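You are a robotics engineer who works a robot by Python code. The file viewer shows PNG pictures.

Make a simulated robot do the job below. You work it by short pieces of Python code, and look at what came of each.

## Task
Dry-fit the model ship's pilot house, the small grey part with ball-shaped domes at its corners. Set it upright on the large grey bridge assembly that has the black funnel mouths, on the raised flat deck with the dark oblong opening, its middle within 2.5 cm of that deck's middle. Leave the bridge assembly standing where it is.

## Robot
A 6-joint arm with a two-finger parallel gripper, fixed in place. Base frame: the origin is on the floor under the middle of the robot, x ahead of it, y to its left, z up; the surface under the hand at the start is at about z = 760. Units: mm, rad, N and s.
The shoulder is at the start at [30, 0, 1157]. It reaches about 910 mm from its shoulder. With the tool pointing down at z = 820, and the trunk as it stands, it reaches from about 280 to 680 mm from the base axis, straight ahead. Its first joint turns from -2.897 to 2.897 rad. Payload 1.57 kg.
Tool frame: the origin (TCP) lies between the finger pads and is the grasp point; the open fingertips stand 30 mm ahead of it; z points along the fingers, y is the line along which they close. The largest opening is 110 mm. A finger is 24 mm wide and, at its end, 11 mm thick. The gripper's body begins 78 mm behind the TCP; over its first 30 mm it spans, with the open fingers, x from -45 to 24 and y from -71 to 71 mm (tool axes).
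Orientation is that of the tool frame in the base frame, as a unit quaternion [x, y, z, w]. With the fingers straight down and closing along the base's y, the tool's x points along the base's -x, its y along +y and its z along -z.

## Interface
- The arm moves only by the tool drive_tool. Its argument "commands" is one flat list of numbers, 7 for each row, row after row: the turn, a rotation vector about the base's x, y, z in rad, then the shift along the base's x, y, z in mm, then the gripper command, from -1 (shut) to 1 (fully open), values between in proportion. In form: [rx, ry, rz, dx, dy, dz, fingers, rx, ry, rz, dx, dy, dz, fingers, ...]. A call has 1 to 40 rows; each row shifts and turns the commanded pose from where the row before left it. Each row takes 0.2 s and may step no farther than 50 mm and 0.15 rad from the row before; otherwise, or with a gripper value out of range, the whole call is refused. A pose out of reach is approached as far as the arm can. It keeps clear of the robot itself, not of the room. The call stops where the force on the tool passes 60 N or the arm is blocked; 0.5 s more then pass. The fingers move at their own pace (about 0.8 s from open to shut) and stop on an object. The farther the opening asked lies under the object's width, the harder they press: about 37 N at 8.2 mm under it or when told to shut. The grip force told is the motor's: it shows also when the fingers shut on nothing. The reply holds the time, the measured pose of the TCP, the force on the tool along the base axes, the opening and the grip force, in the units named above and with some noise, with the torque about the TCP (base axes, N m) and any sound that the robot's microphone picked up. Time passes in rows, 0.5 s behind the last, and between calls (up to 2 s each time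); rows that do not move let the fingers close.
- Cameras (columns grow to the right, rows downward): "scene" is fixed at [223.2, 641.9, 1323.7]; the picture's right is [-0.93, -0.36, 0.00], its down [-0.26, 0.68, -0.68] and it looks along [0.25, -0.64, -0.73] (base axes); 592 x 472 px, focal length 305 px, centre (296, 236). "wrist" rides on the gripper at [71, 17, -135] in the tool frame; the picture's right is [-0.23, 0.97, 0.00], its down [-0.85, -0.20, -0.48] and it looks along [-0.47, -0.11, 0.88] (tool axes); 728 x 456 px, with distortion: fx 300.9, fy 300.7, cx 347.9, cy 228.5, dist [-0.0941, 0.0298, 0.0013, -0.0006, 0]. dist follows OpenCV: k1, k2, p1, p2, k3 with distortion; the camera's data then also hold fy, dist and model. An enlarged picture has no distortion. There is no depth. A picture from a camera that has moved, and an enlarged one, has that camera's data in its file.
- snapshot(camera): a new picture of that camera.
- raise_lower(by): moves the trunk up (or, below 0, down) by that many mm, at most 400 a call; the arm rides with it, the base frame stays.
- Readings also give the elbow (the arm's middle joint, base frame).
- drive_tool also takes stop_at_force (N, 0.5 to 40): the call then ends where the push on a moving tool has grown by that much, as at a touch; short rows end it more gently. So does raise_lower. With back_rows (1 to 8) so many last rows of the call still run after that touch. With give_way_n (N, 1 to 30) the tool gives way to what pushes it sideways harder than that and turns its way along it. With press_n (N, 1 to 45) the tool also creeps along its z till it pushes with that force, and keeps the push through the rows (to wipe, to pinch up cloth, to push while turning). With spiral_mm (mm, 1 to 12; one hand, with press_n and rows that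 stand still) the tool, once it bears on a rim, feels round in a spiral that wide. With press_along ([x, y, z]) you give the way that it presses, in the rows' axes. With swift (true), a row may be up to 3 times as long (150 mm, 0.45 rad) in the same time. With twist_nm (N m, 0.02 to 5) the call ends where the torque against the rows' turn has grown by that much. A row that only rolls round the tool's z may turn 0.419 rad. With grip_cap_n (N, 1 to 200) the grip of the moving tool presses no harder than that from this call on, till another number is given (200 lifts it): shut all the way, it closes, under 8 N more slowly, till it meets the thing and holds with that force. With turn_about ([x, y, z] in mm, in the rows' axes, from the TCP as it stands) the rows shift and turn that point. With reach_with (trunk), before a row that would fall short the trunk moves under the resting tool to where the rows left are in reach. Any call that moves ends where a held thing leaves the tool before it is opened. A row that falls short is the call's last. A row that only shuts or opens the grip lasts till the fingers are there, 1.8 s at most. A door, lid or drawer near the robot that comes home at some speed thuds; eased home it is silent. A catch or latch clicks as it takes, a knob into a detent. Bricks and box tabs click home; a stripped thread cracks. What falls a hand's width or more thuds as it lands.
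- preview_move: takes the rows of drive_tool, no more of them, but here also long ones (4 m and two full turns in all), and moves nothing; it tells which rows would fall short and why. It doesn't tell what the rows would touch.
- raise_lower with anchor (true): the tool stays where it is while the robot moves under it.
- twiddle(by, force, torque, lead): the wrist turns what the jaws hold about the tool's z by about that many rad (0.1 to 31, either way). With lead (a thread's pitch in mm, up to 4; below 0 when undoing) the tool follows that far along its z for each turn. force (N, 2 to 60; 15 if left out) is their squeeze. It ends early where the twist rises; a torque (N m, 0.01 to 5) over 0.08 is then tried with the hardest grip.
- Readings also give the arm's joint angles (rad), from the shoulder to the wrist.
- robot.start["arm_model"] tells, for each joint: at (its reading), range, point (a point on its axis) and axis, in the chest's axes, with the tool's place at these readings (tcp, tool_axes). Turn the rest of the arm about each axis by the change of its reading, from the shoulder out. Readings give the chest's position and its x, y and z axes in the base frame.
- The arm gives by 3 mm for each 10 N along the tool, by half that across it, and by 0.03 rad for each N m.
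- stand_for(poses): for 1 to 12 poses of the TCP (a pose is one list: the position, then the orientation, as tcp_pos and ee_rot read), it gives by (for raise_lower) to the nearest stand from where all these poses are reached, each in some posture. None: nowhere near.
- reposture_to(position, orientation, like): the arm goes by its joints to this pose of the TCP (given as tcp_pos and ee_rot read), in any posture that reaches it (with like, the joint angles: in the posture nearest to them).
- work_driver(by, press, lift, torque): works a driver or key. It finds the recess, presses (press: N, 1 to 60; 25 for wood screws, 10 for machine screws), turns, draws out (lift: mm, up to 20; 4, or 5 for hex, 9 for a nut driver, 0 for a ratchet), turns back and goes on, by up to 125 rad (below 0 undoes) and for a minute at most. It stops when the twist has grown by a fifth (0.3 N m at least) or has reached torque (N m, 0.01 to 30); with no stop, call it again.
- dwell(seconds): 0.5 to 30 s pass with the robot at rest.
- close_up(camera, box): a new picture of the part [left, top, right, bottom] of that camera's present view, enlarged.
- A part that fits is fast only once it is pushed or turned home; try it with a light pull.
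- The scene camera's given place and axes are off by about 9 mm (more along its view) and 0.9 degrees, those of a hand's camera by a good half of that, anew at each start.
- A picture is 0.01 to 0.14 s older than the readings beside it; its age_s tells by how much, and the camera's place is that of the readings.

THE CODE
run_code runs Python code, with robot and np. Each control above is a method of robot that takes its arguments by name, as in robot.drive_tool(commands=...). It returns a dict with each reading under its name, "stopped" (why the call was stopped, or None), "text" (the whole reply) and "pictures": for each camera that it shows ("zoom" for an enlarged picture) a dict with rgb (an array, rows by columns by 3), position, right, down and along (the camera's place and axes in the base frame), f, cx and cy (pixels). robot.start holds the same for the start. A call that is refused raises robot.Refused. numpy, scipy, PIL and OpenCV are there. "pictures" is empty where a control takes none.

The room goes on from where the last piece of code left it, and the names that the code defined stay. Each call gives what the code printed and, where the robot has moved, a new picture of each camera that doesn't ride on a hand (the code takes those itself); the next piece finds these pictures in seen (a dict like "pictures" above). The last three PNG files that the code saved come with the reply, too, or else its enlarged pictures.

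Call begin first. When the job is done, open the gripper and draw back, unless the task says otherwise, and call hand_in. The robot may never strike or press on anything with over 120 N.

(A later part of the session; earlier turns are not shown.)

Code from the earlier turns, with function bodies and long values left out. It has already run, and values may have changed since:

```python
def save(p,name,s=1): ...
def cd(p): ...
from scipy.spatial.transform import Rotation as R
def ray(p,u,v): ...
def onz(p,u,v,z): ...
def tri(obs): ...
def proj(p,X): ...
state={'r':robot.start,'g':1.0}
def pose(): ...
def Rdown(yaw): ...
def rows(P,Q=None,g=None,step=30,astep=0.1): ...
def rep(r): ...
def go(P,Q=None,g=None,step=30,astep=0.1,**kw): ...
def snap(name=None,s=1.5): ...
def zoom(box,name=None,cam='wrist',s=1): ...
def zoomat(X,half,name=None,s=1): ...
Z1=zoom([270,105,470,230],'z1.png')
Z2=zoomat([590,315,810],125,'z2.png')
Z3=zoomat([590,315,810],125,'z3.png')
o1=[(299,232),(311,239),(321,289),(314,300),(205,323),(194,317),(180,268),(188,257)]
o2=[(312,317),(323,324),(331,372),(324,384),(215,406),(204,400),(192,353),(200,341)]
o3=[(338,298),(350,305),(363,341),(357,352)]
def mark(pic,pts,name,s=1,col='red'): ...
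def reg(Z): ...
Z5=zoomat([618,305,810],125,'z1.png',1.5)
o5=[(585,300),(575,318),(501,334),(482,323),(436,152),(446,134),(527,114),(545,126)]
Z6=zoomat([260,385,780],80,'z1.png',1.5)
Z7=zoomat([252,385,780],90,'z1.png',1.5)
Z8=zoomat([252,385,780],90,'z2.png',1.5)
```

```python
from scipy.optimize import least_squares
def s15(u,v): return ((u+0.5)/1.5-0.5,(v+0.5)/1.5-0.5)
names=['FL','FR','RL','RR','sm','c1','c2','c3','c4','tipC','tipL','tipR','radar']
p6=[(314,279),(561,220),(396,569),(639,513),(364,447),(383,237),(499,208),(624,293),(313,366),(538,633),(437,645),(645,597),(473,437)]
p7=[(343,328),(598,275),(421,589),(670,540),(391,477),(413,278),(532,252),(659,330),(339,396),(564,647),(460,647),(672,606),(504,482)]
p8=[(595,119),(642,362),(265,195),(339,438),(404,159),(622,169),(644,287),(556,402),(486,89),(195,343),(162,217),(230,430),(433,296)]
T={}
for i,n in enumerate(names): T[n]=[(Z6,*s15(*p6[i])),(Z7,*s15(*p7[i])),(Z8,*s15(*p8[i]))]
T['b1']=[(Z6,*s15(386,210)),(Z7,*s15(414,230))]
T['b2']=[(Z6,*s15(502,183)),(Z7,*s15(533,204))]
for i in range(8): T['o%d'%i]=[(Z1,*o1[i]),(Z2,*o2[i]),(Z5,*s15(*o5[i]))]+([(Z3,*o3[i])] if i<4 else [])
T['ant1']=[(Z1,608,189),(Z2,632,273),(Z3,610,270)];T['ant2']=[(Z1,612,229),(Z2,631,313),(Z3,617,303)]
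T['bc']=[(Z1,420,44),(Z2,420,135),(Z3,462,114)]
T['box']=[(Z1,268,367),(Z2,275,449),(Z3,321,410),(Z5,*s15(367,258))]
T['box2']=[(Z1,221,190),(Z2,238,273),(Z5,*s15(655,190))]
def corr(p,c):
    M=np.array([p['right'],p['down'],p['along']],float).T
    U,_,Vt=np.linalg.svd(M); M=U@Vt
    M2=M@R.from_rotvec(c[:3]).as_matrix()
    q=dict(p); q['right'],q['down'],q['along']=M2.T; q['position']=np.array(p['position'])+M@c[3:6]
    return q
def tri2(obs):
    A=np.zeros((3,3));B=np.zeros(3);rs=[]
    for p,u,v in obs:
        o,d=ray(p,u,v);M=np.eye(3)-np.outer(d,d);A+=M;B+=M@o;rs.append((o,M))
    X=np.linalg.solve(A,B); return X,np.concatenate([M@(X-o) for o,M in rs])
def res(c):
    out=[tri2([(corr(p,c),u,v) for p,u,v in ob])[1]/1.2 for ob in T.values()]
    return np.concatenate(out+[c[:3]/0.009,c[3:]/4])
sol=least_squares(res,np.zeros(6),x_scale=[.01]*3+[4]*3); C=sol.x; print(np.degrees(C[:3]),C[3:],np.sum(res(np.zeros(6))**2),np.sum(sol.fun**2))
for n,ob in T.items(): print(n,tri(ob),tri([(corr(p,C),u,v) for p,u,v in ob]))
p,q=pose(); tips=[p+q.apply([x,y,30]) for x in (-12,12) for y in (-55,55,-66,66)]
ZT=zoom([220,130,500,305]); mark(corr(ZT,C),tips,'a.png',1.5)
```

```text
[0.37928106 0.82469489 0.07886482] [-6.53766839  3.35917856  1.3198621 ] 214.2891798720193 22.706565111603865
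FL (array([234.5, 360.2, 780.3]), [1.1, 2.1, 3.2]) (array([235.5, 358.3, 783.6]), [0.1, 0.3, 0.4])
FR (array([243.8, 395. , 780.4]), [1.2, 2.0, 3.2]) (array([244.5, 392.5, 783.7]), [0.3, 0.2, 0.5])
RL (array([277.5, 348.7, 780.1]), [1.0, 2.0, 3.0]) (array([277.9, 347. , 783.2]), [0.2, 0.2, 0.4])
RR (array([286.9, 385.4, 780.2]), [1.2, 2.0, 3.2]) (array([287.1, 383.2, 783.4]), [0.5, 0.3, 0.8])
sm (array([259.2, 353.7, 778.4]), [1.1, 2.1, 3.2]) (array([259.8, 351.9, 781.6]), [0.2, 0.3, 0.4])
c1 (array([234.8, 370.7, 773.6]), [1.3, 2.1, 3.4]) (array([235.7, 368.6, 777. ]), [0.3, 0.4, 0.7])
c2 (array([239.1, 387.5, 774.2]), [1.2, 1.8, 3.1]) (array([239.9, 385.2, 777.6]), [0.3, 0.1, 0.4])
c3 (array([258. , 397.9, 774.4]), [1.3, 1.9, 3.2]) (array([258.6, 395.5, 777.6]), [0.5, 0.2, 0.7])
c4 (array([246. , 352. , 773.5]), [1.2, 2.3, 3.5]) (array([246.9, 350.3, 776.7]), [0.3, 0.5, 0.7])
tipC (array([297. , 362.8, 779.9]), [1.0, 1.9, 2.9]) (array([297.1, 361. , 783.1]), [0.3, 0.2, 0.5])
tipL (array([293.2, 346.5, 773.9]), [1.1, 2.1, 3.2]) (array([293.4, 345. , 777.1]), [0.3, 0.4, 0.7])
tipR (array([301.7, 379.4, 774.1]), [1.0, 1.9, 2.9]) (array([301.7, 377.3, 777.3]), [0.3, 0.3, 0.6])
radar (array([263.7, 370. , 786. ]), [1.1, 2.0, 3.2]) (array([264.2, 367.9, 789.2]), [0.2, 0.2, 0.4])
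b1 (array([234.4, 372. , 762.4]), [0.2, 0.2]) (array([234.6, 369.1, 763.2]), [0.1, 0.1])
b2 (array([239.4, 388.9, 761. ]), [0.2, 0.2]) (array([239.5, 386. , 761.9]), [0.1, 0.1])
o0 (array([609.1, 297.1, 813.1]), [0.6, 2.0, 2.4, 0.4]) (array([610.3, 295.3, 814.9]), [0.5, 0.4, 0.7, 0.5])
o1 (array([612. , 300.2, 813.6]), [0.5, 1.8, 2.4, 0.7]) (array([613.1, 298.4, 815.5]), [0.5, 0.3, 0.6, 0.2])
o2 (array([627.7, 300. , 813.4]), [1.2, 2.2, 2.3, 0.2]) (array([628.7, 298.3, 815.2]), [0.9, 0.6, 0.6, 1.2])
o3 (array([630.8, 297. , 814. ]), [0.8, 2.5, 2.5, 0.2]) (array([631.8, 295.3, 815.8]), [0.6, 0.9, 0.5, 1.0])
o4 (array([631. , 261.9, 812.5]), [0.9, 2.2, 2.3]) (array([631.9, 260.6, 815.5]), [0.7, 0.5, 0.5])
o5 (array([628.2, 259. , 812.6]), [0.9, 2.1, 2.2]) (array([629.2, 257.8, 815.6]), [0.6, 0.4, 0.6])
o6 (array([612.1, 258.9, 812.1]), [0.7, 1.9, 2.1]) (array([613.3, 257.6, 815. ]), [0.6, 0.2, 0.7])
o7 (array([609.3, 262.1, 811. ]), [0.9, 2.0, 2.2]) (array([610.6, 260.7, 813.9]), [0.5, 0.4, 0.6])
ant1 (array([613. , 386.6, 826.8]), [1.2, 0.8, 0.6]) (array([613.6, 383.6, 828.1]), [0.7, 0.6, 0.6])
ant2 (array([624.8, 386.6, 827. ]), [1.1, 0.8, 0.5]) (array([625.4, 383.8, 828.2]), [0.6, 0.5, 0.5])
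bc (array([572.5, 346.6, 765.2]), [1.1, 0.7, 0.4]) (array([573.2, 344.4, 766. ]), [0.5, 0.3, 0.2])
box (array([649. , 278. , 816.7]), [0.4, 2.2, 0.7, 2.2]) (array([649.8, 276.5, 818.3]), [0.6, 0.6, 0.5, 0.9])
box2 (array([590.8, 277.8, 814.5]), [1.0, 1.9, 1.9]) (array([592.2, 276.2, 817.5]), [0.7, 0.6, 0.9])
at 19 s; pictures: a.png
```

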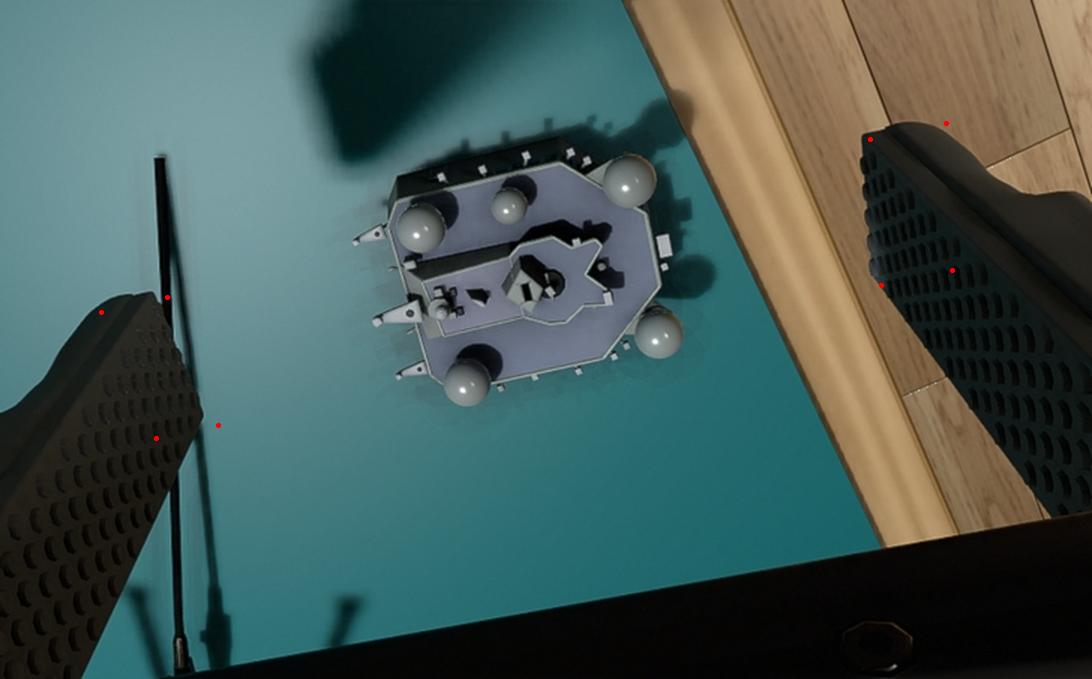

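```python
def t3(a,b,c): return tri([(corr(Z1,C),*a),(corr(Z2,C),*b),(corr(Z5,C),*s15(*c))])
for a_,b_,c_ in [((222,147),(242,230),(718,191)),((318,162),(337,246),(694,329)),((322,183),(339,269),(659,336)),((227,174),(246,260),(669,201)),((353,158),(372,242),(691,372)),((359,194),(376,278),(640,381)),((131,240),(146,322),(583,40)),((186,155),(203,238),(711,134)),((186,214),(203,298),(617,131)),((306,187),(320,272),(653,305)),((156,267),(169,352),(528,74))]:
    print(t3(a_,b_,c_))
out=np.array([onz(corr(Z5,C),*s15(u,v),815.3).round(1) for u,v in [(427,99),(528,74),(617,131),(653,305),(631,341),(460,379),(423,355),(377,188)]]); print(out)
print((out.max(0)+out.min(0))/2)
print(robot.stand_for(poses=[[621,280,849]+list(Rdown(90).as_quat()),[266,369.5,796]+list(Rdown(-14.5).as_quat())]))
go([266,369.5,870],Rdown(-14.5),g=0.45,astep=0.14); reg(0)
go([266,369.5,835],Rdown(-14.5)); reg(0); rep(state['r'])
Z9=zoomat([264,370,775],110,'z1.png',1.5)
```

```text
(array([580.4, 279.5, 816.7]), [0.7, 0.6, 0.7])
(array([590.2, 305.1, 819.2]), [0.4, 0.4, 0.3])
(array([597.1, 305.1, 817.9]), [0.7, 0.2, 0.7])
(array([589.4, 279.1, 814.8]), [1.4, 0.5, 1.5])
(array([592.2, 315.4, 815.7]), [0.6, 0.7, 0.3])
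(array([602.9, 315.2, 815.4]), [0.7, 0.9, 0.3])
(array([600. , 246.6, 819. ]), [0.7, 0.8, 1.0])
(array([580.1, 268.5, 817. ]), [0.4, 0.5, 0.7])
(array([597.2, 264.3, 816. ]), [0.9, 0.6, 0.8])
(array([597.5, 299.9, 814.7]), [0.2, 0.2, 0.1])
(array([611.4, 250.7, 814.9]), [0.8, 0.3, 0.8])
[[631.5 251.2 815.3]
 [612.  251.1 815.3]
 [597.9 264.8 815.3]
 [597.5 299.7 815.3]
 [603.4 306.2 815.3]
 [639.8 306.2 815.3]
 [645.9 299.5 815.3]
 [645.4 264.9 815.3]]
[621.7  278.65 815.3 ]
{'stopped': None, 'text': 'by: None', 'by': None, 'pictures': {}}
{'stopped': None, 'time': 22.0, 'tcp_pos': [265.3, 370.4, 869.7], 'ee_rot': [0.127, 0.992, 0.0, 0.002], 'wrist_force': [-0.4, 0.4, 0.5], 'ft_torque': [-0.01, 0.0, 0.0], 'width': 80.0, 'finger_force': 0.0, 'joint angles': [-1.005, 0.764, 0.0, 1.915, -0.143, 0.534, 1.131]}
{'stopped': None, 'time': 23.3, 'tcp_pos': [264.4, 367.9, 834.8], 'ee_rot': [0.125, 0.992, 0.0, 0.002], 'wrist_force': [-0.3, 0.0, 0.4], 'ft_torque': [0.02, -0.01, 0.01], 'width': 80.0, 'finger_force': 0.2, 'joint angles': [-1.005, 0.85, 0.0, 1.901, -0.122, 0.45, 1.148]}
{'stopped': None, 'time': 24.0, 'tcp_pos': [264.5, 368.1, 835.0], 'ee_rot': [0.125, 0.992, 0.001, 0.002], 'wrist_force': [-0.8, 0.1, 0.1], 'ft_torque': [0.02, -0.02, -0.01], 'width': 80.0, 'finger_force': 0.0, 'joint angles': [-1.005, 0.85, 0.0, 1.902, -0.122, 0.449, 1.148]}
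at 24 s; pictures: scene, z1.png
```

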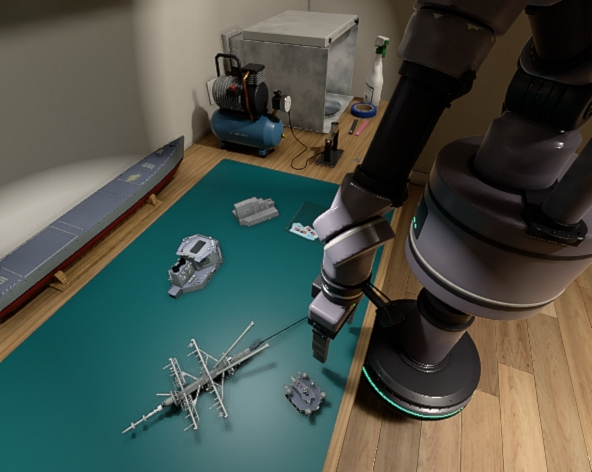

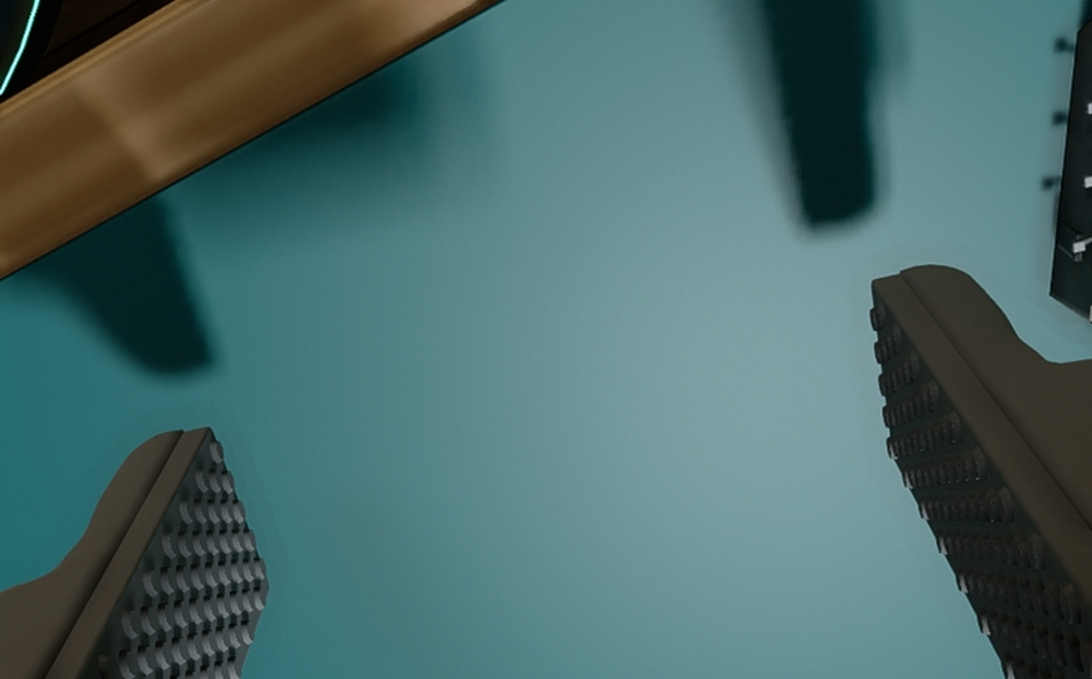

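```python
print(state['r']['text'])
log=[]
def rep(r):
    log.append(r['text'])
    print({k:r.get(k) for k in ('stopped','time','tcp_pos','ee_rot','wrist_force','width','finger_force')})
    for l in r['text'].split('\n'):
        if not l.startswith(('time','tcp_pos','ee_rot','wrist_force','ft_torque','width','finger_force','joint','elbow','trunk','chest')): print('  >>',l)
def reg(_=0,s=0.5):
    r=robot.dwell(seconds=s); state['r']=r; rep(r); return r
Sa=zoom([265,350,345,430],'a.png',cam='scene')
go([265,369,900]); reg()
W10=snap('w.png')
Sb=zoom([100,190,400,460],'b.png',cam='scene',s=1.5)
```

```text
time: 24.0
tcp_pos: [264.5, 368.1, 835.0]
ee_rot: [0.125, 0.992, 0.001, 0.002]
wrist_force: [-0.8, 0.1, 0.1]
mean force: [0.14, 0.15, -0.16]
ft_torque: [0.02, -0.02, -0.01]
width: 80.0
finger_force: 0.0
joint angles: [-1.005, 0.85, 0.0, 1.902, -0.122, 0.449, 1.148]
elbow: [179.8, 238.6, 1354.0]
trunk travel left (down, up): [-150.0, 440.0]
chest position: [-0.2, 0.8, 1155.4]
chest axes: [[1.0, 0.0, 0.0], [0.0, 1.0, 0.0], [0.0, 0.0, 1.0]]
{'stopped': None, 'time': 24.9, 'tcp_pos': [265.6, 369.5, 898.9], 'ee_rot': [0.126, 0.992, 0.002, 0.002], 'wrist_force': [0.1, 0.1, -0.3], 'width': 80.0, 'finger_force': 0.1}
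{'stopped': None, 'time': 25.4, 'tcp_pos': [265.5, 369.2, 898.9], 'ee_rot': [0.125, 0.992, 0.001, 0.002], 'wrist_force': [-0.7, -0.3, -0.6], 'width': 80.0, 'finger_force': 0.0}
  >> mean force: [0.14, -0.24, -0.38]
at 25 s; pictures: scene, a.png, w.png, b.png
```

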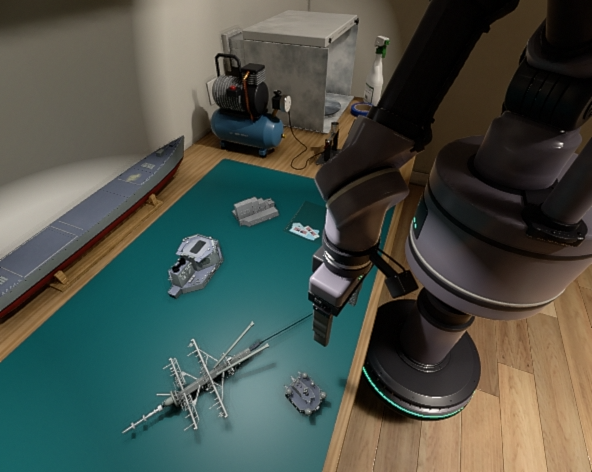

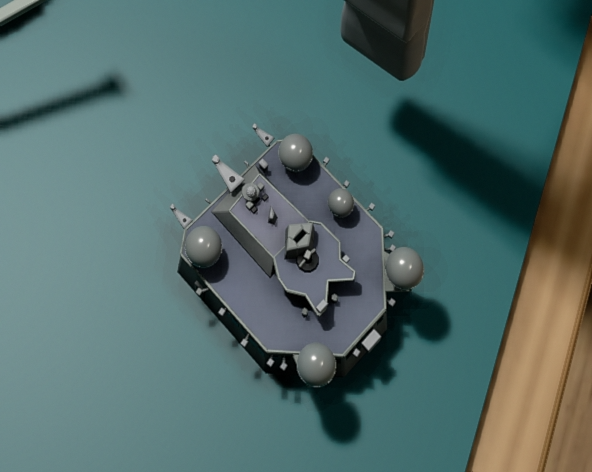

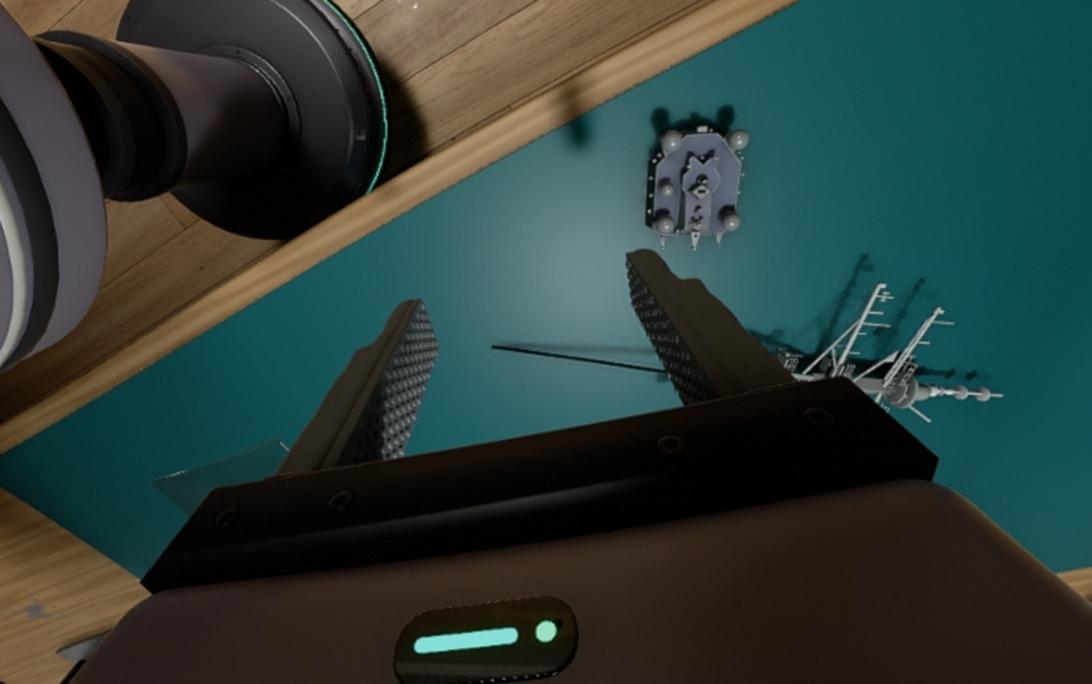

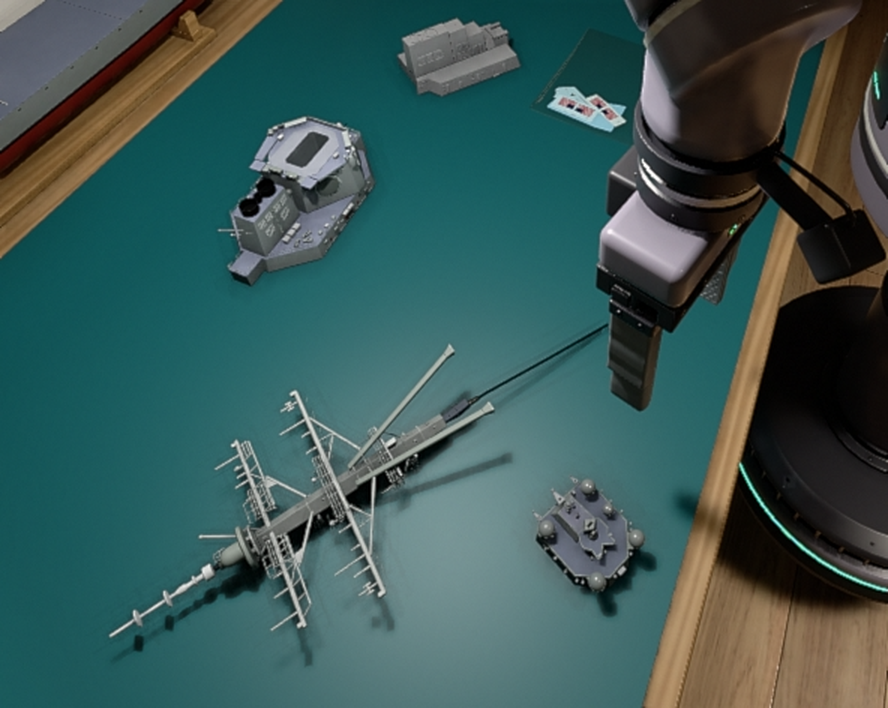

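```python
Wc=corr(W10,C)
d={n:onz(Wc,*s15(*uv),783.5) for n,uv in dict(FL=(672,140),FR=(738,140),RL=(665,222),RR=(731,221)).items()}
print({k:v.round(1) for k,v in d.items()})
ax=(d['RL']+d['RR']-d['FL']-d['FR']); yaw=np.degrees(np.arctan2(ax[1],ax[0])); cen=sum(d.values())/4; print(yaw,cen)
print(robot.stand_for(poses=[[621,280,849]+list(Rdown(90).as_quat())]))
print(robot.stand_for(poses=[[cen[0],cen[1],796]+list(Rdown(yaw).as_quat())]))
print(robot.preview_move(commands=rows([621.7,281,849],Rdown(90)))['text'])
print(robot.preview_move(commands=rows([cen[0],cen[1],796],Rdown(yaw)))['text'])
go([cen[0]+3,cen[1]-2,880],Rdown(yaw)); reg()
Z11=zoomat([cen[0],cen[1],778],80,'z1.png',1.5)
```

```text
{'FL': array([251.1, 462.8, 783.5]), 'FR': array([266.6, 495.1, 783.5]), 'RL': array([290.8, 444.7, 783.5]), 'RR': array([307.3, 479.5, 783.5])}
-22.73516656827203 [278.9243119  470.53055176 783.5       ]
{'stopped': None, 'text': 'by: None', 'by': None, 'pictures': {}}
{'stopped': None, 'text': 'by: -100.0', 'by': -100.0, 'pictures': {}}
every row is in reach
every row is in reach
{'stopped': None, 'time': 26.7, 'tcp_pos': [281.7, 470.3, 880.7], 'ee_rot': [0.199, 0.98, -0.003, -0.001], 'wrist_force': [0.3, -1.2, -0.9], 'width': 80.0, 'finger_force': 0.0}
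{'stopped': None, 'time': 27.2, 'tcp_pos': [281.9, 470.3, 880.5], 'ee_rot': [0.2, 0.98, -0.002, -0.001], 'wrist_force': [-0.4, -0.2, 0.4], 'width': 80.0, 'finger_force': 0.1}
  >> mean force: [0.13, -0.19, -0.15]
at 27 s; pictures: scene, z1.png
```

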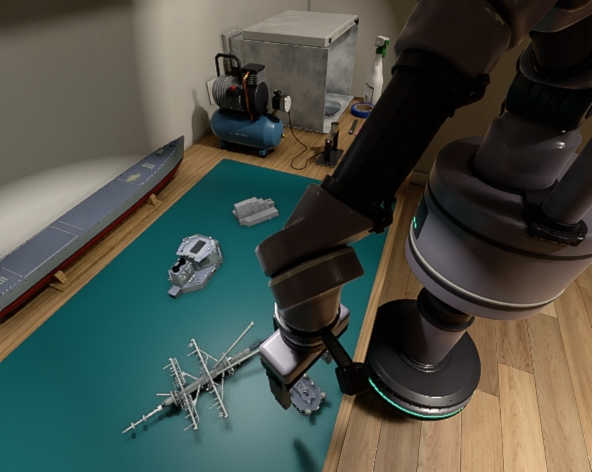

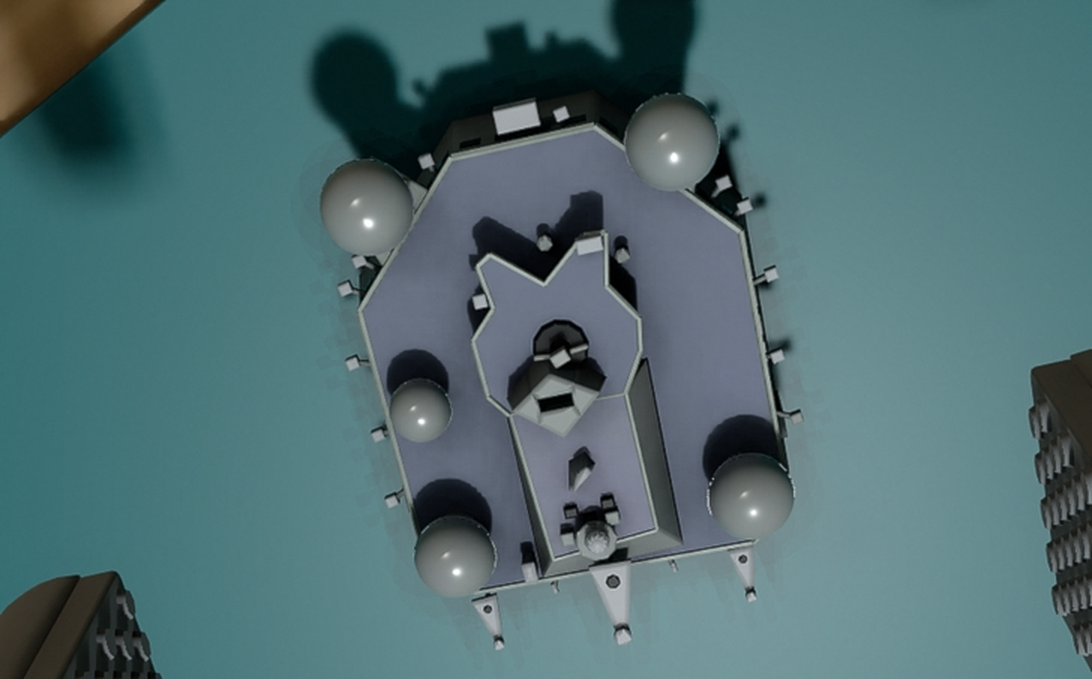

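```python
Zc=corr(Z11,C)
d={n:onz(Zc,*s15(*uv),783.5) for n,uv in dict(FL=(367,207),FR=(672,141),RL=(455,556),RR=(751,496)).items()}
e={n:onz(Zc,*s15(*uv),777.2) for n,uv in dict(c1=(451,155),c2=(595,124),c3=(742,232),c4=(360,310),r1=(472,594),r2=(756,541)).items()}
print({k:v.round(1) for k,v in {**d,**e}.items()})
ax=(d['RL']+d['RR']-d['FL']-d['FR']); yaw=np.degrees(np.arctan2(ax[1],ax[0])); 
lat=e['c3']-e['c4']; print(yaw,np.degrees(np.arctan2(lat[1],lat[0]))-90,np.linalg.norm(lat))
fr=(e['c1']+e['c2'])/2; re_=(e['r1']+e['r2'])/2; cen=(fr+re_)/2; print(cen,np.linalg.norm(fr-re_),np.degrees(np.arctan2(*(re_-fr)[[1,0]])))
u=np.array([np.cos(np.radians(yaw)),np.sin(np.radians(yaw)),0]); G=cen+3*u
go([G[0],G[1],835],Rdown(yaw),step=15); reg()
Z12=zoomat([cen[0],cen[1],778],110); 
p,q=pose(); 
mark(corr(Z12,C),[p+q.apply([x,y,z]) for x in (-12,12) for y in (-40,40) for z in (30,p[2]-767)]+list(d.values()),'z1.png',1.5)
```

```text
{'FL': array([251.6, 460.5, 783.5]), 'FR': array([266. , 493. , 783.5]), 'RL': array([291.6, 442.7, 783.5]), 'RR': array([306.7, 477. , 783.5]), 'c1': array([253.4, 470.9, 777.2]), 'c2': array([260.4, 486.5, 777.2]), 'c3': array([280.7, 493.4, 777.2]), 'c4': array([261.5, 451. , 777.2]), 'r1': array([299. , 439.5, 777.2]), 'r2': array([314.5, 473.3, 777.2])}
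-22.734302121610337 -24.36422489349178 46.63779160923206
[281.82021922 467.5566762  777.2       ] 54.570786952985145 -24.05003190799474
{'stopped': None, 'time': 28.4, 'tcp_pos': [286.1, 465.4, 834.1], 'ee_rot': [0.196, 0.981, 0.0, 0.001], 'wrist_force': [0.1, 0.5, -0.1], 'width': 80.0, 'finger_force': 0.1}
{'stopped': None, 'time': 28.9, 'tcp_pos': [286.4, 465.1, 834.0], 'ee_rot': [0.196, 0.981, 0.0, 0.001], 'wrist_force': [0.6, 0.5, -0.4], 'width': 80.0, 'finger_force': 0.0}
  >> mean force: [0.08, -0.28, 0.1]
at 29 s; pictures: scene, z1.png
```

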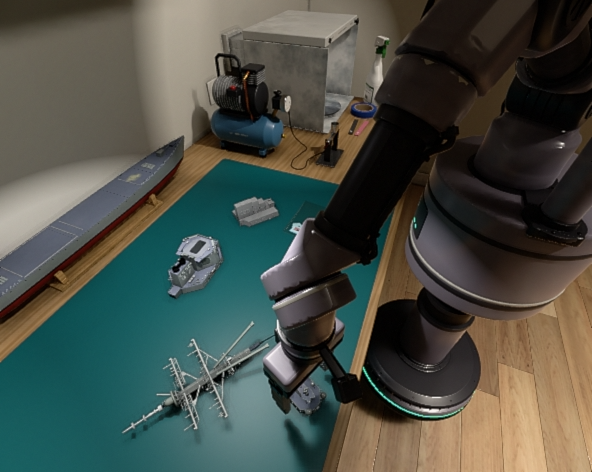

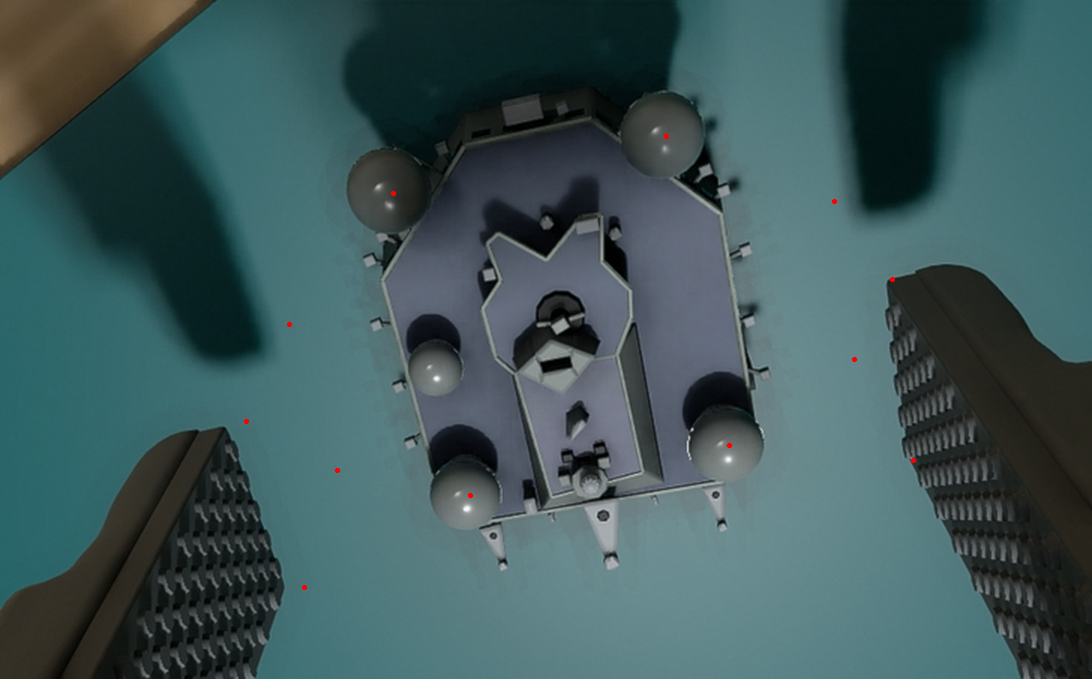

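```python
yaw=-24.0
u=np.array([np.cos(np.radians(yaw)),np.sin(np.radians(yaw)),0]); v=np.array([-u[1],u[0],0])
G=cen+2.5*u+0.7*v; print(G)
go([G[0],G[1],812],Rdown(yaw),step=6,stop_at_force=4); reg()
go([G[0],G[1],797],Rdown(yaw),step=4,stop_at_force=4); reg()
Z13=zoomat([cen[0],cen[1],775],120,'z1.png',1.5)
Sa=zoom([255,350,345,430],'a.png',cam='scene',s=1.5)
```

```text
[284.38879851 467.17931642 777.2       ]
{'stopped': None, 'time': 30.1, 'tcp_pos': [282.3, 468.2, 813.5], 'ee_rot': [0.208, 0.978, 0.002, -0.002], 'wrist_force': [-0.6, 0.0, -0.8], 'width': 80.0, 'finger_force': 0.1}
{'stopped': None, 'time': 30.7, 'tcp_pos': [282.4, 468.0, 813.8], 'ee_rot': [0.208, 0.978, 0.002, -0.002], 'wrist_force': [-1.0, -0.5, -0.4], 'width': 80.0, 'finger_force': 0.0}
  >> mean force: [-0.17, -0.29, -0.22]
{'stopped': None, 'time': 32.1, 'tcp_pos': [284.6, 466.8, 795.3], 'ee_rot': [0.208, 0.978, -0.002, 0.0], 'wrist_force': [0.1, -0.5, -0.1], 'width': 80.0, 'finger_force': 0.1}
{'stopped': None, 'time': 32.6, 'tcp_pos': [284.6, 466.9, 795.5], 'ee_rot': [0.208, 0.978, -0.002, 0.0], 'wrist_force': [0.1, 0.3, -0.1], 'width': 80.0, 'finger_force': 0.0}
  >> mean force: [-0.65, 0.19, -0.26]
at 33 s; pictures: scene, z1.png, a.png
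```

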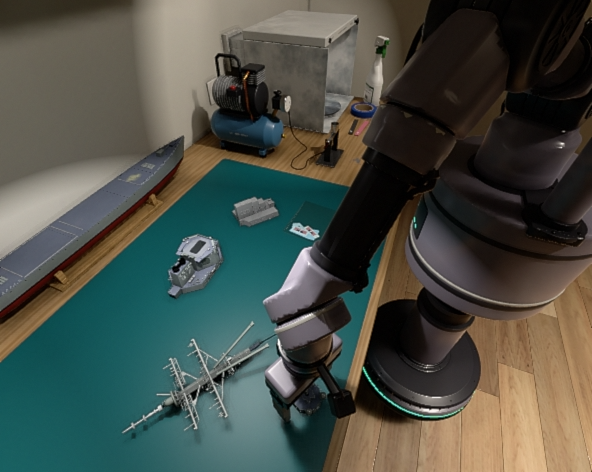

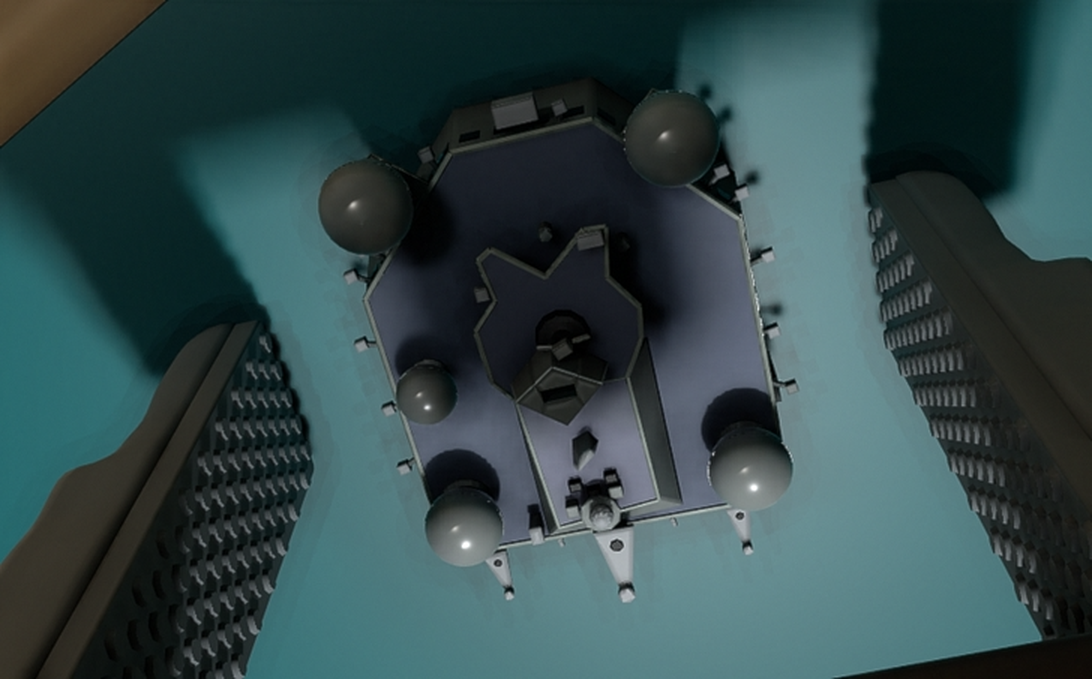

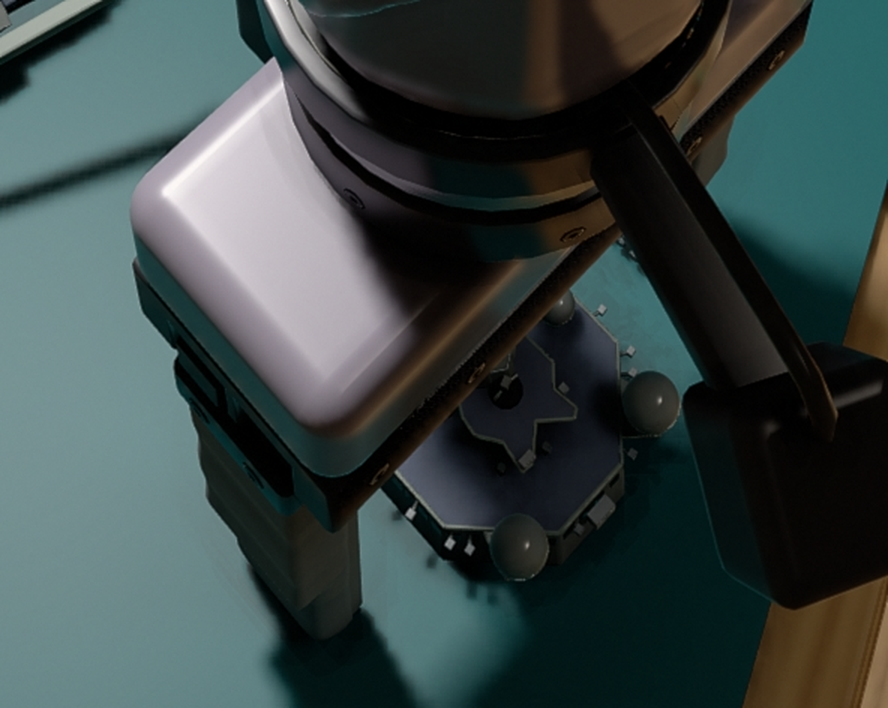

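```python
def rel(d,n=1,g=None,rv=(0,0,0),hold=0,**kw):
    g=state['g'] if g is None else g; state['g']=g
    c=[float(x) for x in list(np.array(rv)/n)+list(np.array(d)/n)+[g]]*n+[0,0,0,0,0,0,float(g)]*hold
    r=robot.drive_tool(commands=c,**kw); state['r']=r; rep(r); return r
rel([0,0,1.5],g=0.12,hold=3)
rel([0,0,0],g=-1,hold=5,grip_cap_n=12); reg()
Z14=zoomat([cen[0],cen[1],775],120,'z1.png',1.5)
```

```text
{'stopped': None, 'time': 33.5, 'tcp_pos': [286.3, 466.3, 796.8], 'ee_rot': [0.208, 0.978, -0.002, 0.0], 'wrist_force': [-0.5, 0.7, -0.4], 'width': 62.1, 'finger_force': 0.0}
  >> mean force: [-0.09, 0.03, 0.09]
{'stopped': None, 'time': 36.1, 'tcp_pos': [286.3, 466.2, 796.8], 'ee_rot': [0.208, 0.978, -0.002, 0.001], 'wrist_force': [0.0, -0.4, 0.1], 'width': 47.4, 'finger_force': 9.0}
  >> mean force: [-0.11, -0.04, -0.01]
{'stopped': None, 'time': 36.6, 'tcp_pos': [286.3, 466.2, 796.8], 'ee_rot': [0.208, 0.978, -0.002, 0.001], 'wrist_force': [0.9, 1.2, -0.3], 'width': 47.4, 'finger_force': 9.2}
  >> mean force: [-0.15, -0.03, 0.28]
at 37 s; pictures: scene, z1.png
```

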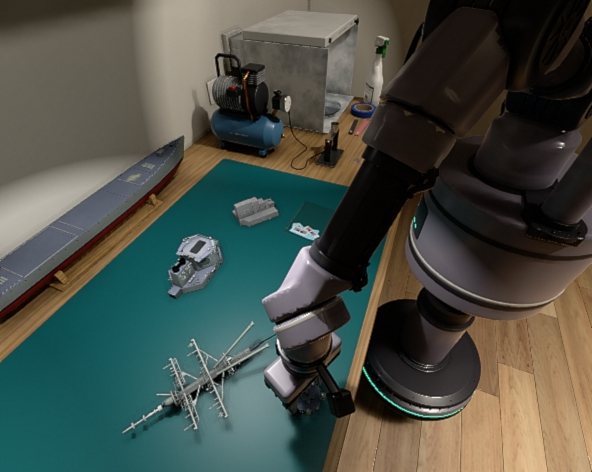

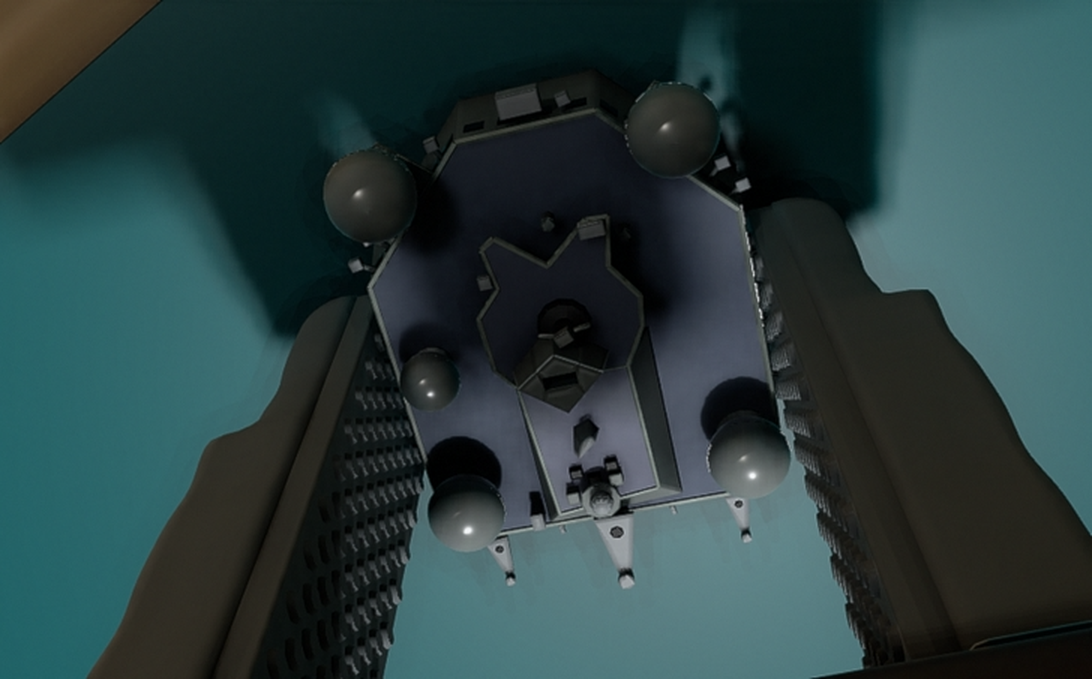

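```python
pg,qg=pose()
box=[215,105,475,268]
Za=zoom(box)
rel([0,0,20],n=5); reg()
Zb=zoom(box,'z1.png',1.5)
rel([0,0,90],n=8); reg(s=1)
Zc_=zoom(box,'z2.png',1.5)
Sa=zoom([240,300,360,410],'a.png',cam='scene',s=1.5)
```

```text
{'stopped': None, 'time': 37.9, 'tcp_pos': [286.0, 467.7, 818.5], 'ee_rot': [0.208, 0.978, -0.001, 0.001], 'wrist_force': [-0.2, 0.7, 0.2], 'width': 47.4, 'finger_force': 9.5}
{'stopped': None, 'time': 38.4, 'tcp_pos': [286.0, 467.6, 818.1], 'ee_rot': [0.208, 0.978, -0.002, 0.001], 'wrist_force': [0.2, 0.4, -0.1], 'width': 47.4, 'finger_force': 9.2}
  >> mean force: [0.08, 0.07, -0.42]
Traceback (most recent call last):
  File "code17", line 6, in <module>
    Zb=zoom(box,'z1.png',1.5)
  File "code3", line 22, in zoom
    r=robot.close_up(camera=cam,box=[int(x) for x in box]); p=r['pictures']['zoom']
Refused: no such camera
at 38 s; pictures: scene, 098_zoom.png
```

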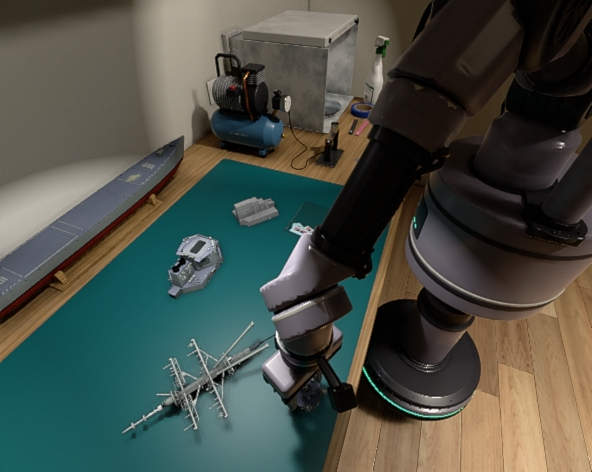

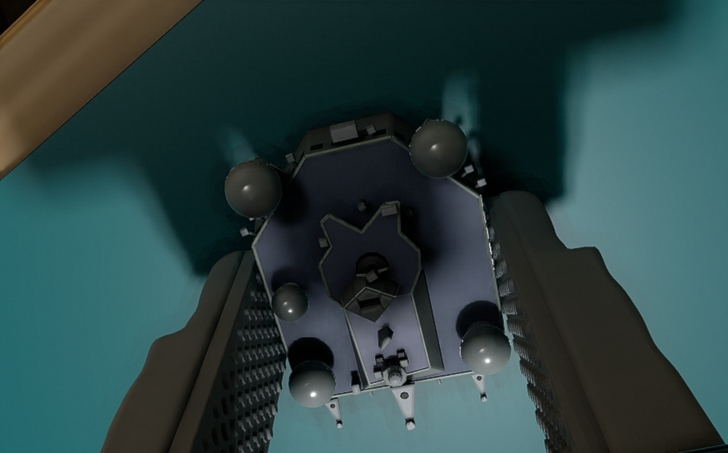

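```python
Zb=zoom(box,'z1.png')
```

```text
at 38 s; pictures: z1.png
```

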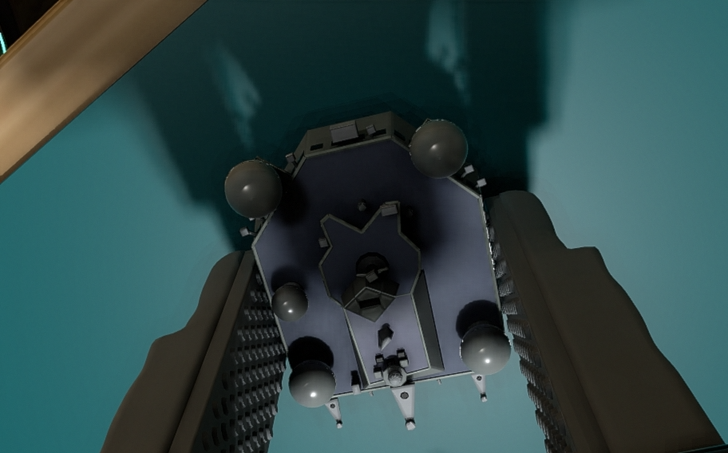

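```python
rel([0,0,112],n=8); 
Zc_=zoom(box,'z1.png')
print(robot.preview_move(commands=rows([560,285,930],Rdown(90),step=15,astep=0.08))['text'])
go([560,285,930],Rdown(90),step=15,astep=0.08); reg()
Zd=zoom(box,'z2.png')
W15=snap('w.png')
```

```text
{'stopped': None, 'time': 40.4, 'tcp_pos': [287.6, 467.0, 930.4], 'ee_rot': [0.208, 0.978, -0.001, 0.001], 'wrist_force': [0.2, 0.3, 0.4], 'width': 47.4, 'finger_force': 9.1}
every row is in reach
{'stopped': None, 'time': 45.9, 'tcp_pos': [557.6, 285.1, 929.3], 'ee_rot': [-0.706, 0.709, -0.002, 0.001], 'wrist_force': [-0.7, 0.1, -1.3], 'width': 47.4, 'finger_force': 9.3}
{'stopped': None, 'time': 46.4, 'tcp_pos': [557.7, 285.4, 928.9], 'ee_rot': [-0.706, 0.709, -0.003, 0.002], 'wrist_force': [-0.6, -0.5, -0.4], 'width': 47.4, 'finger_force': 9.9}
  >> mean force: [-0.09, -0.01, -0.43]
at 46 s; pictures: scene, z1.png, z2.png, w.png
```

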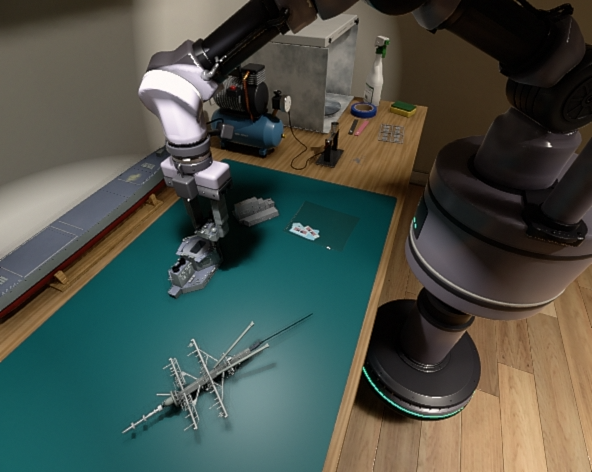

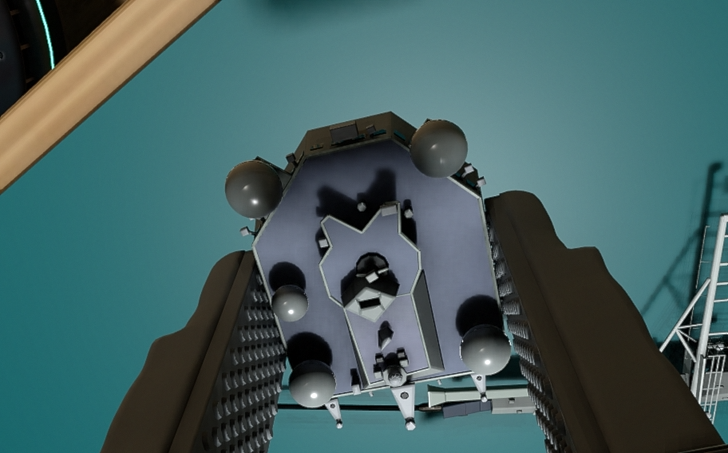

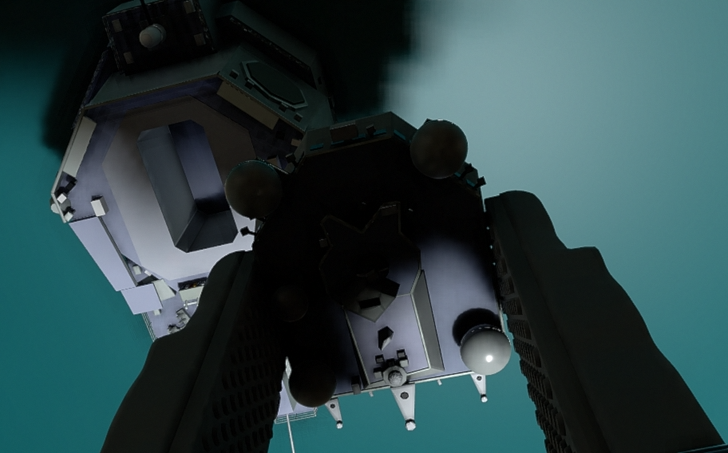

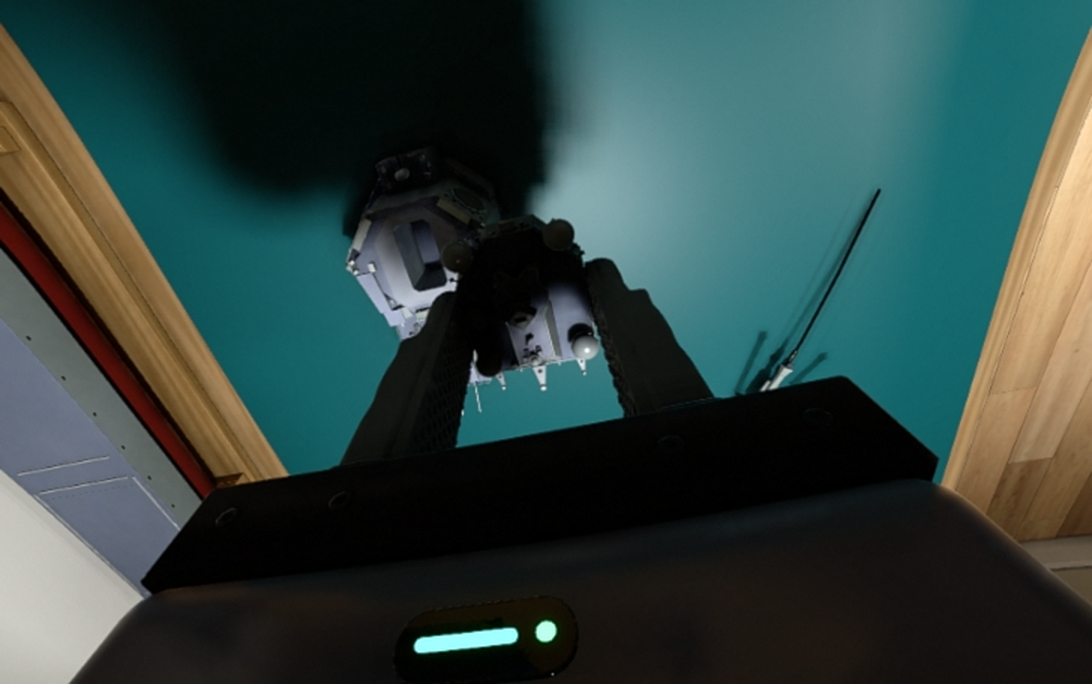

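```python
Zk=corr(Za,C)
e={n:onz(Zk,*uv,777.2) for n,uv in dict(c1=(303,155),c2=(391,136),c3=(481,198),c4=(253,247),r1=(326,396),r2=(475,371)).items()}
et={n:qg.inv().apply(X-pg) for n,X in e.items()}
print({k:v.round(1) for k,v in et.items()})
ct=(et['c1']+et['c2']+et['r1']+et['r2'])/4; print('centre in tool',ct)
op=[tri([(corr(p_,C),u_,v_) for p_,u_,v_ in T['o%d'%i]])[0] for i in range(8)]
Zm=dict(corr(Zd,C)); Zm['rgb']=(255*(np.asarray(Zd['rgb'])/255.)**0.55).astype(np.uint8)
mark(Zm,op+list(out),'z1.png',1.5)
Sa=zoom([160,195,250,300],'a.png',cam='scene',s=1.5)
```

```text
{'c1': array([ 32.5, -10.1,  19.5]), 'c2': array([32.3,  7.1, 19.5]), 'c3': array([16.3, 21.9, 19.5]), 'c4': array([ 16.5, -25. ,  19.6]), 'r1': array([-21.4, -19.4,  19.7]), 'r2': array([-22.7,  14.3,  19.6])}
centre in tool [ 5.16223243 -2.02838676 19.59289311]
at 46 s; pictures: z1.png, a.png
```

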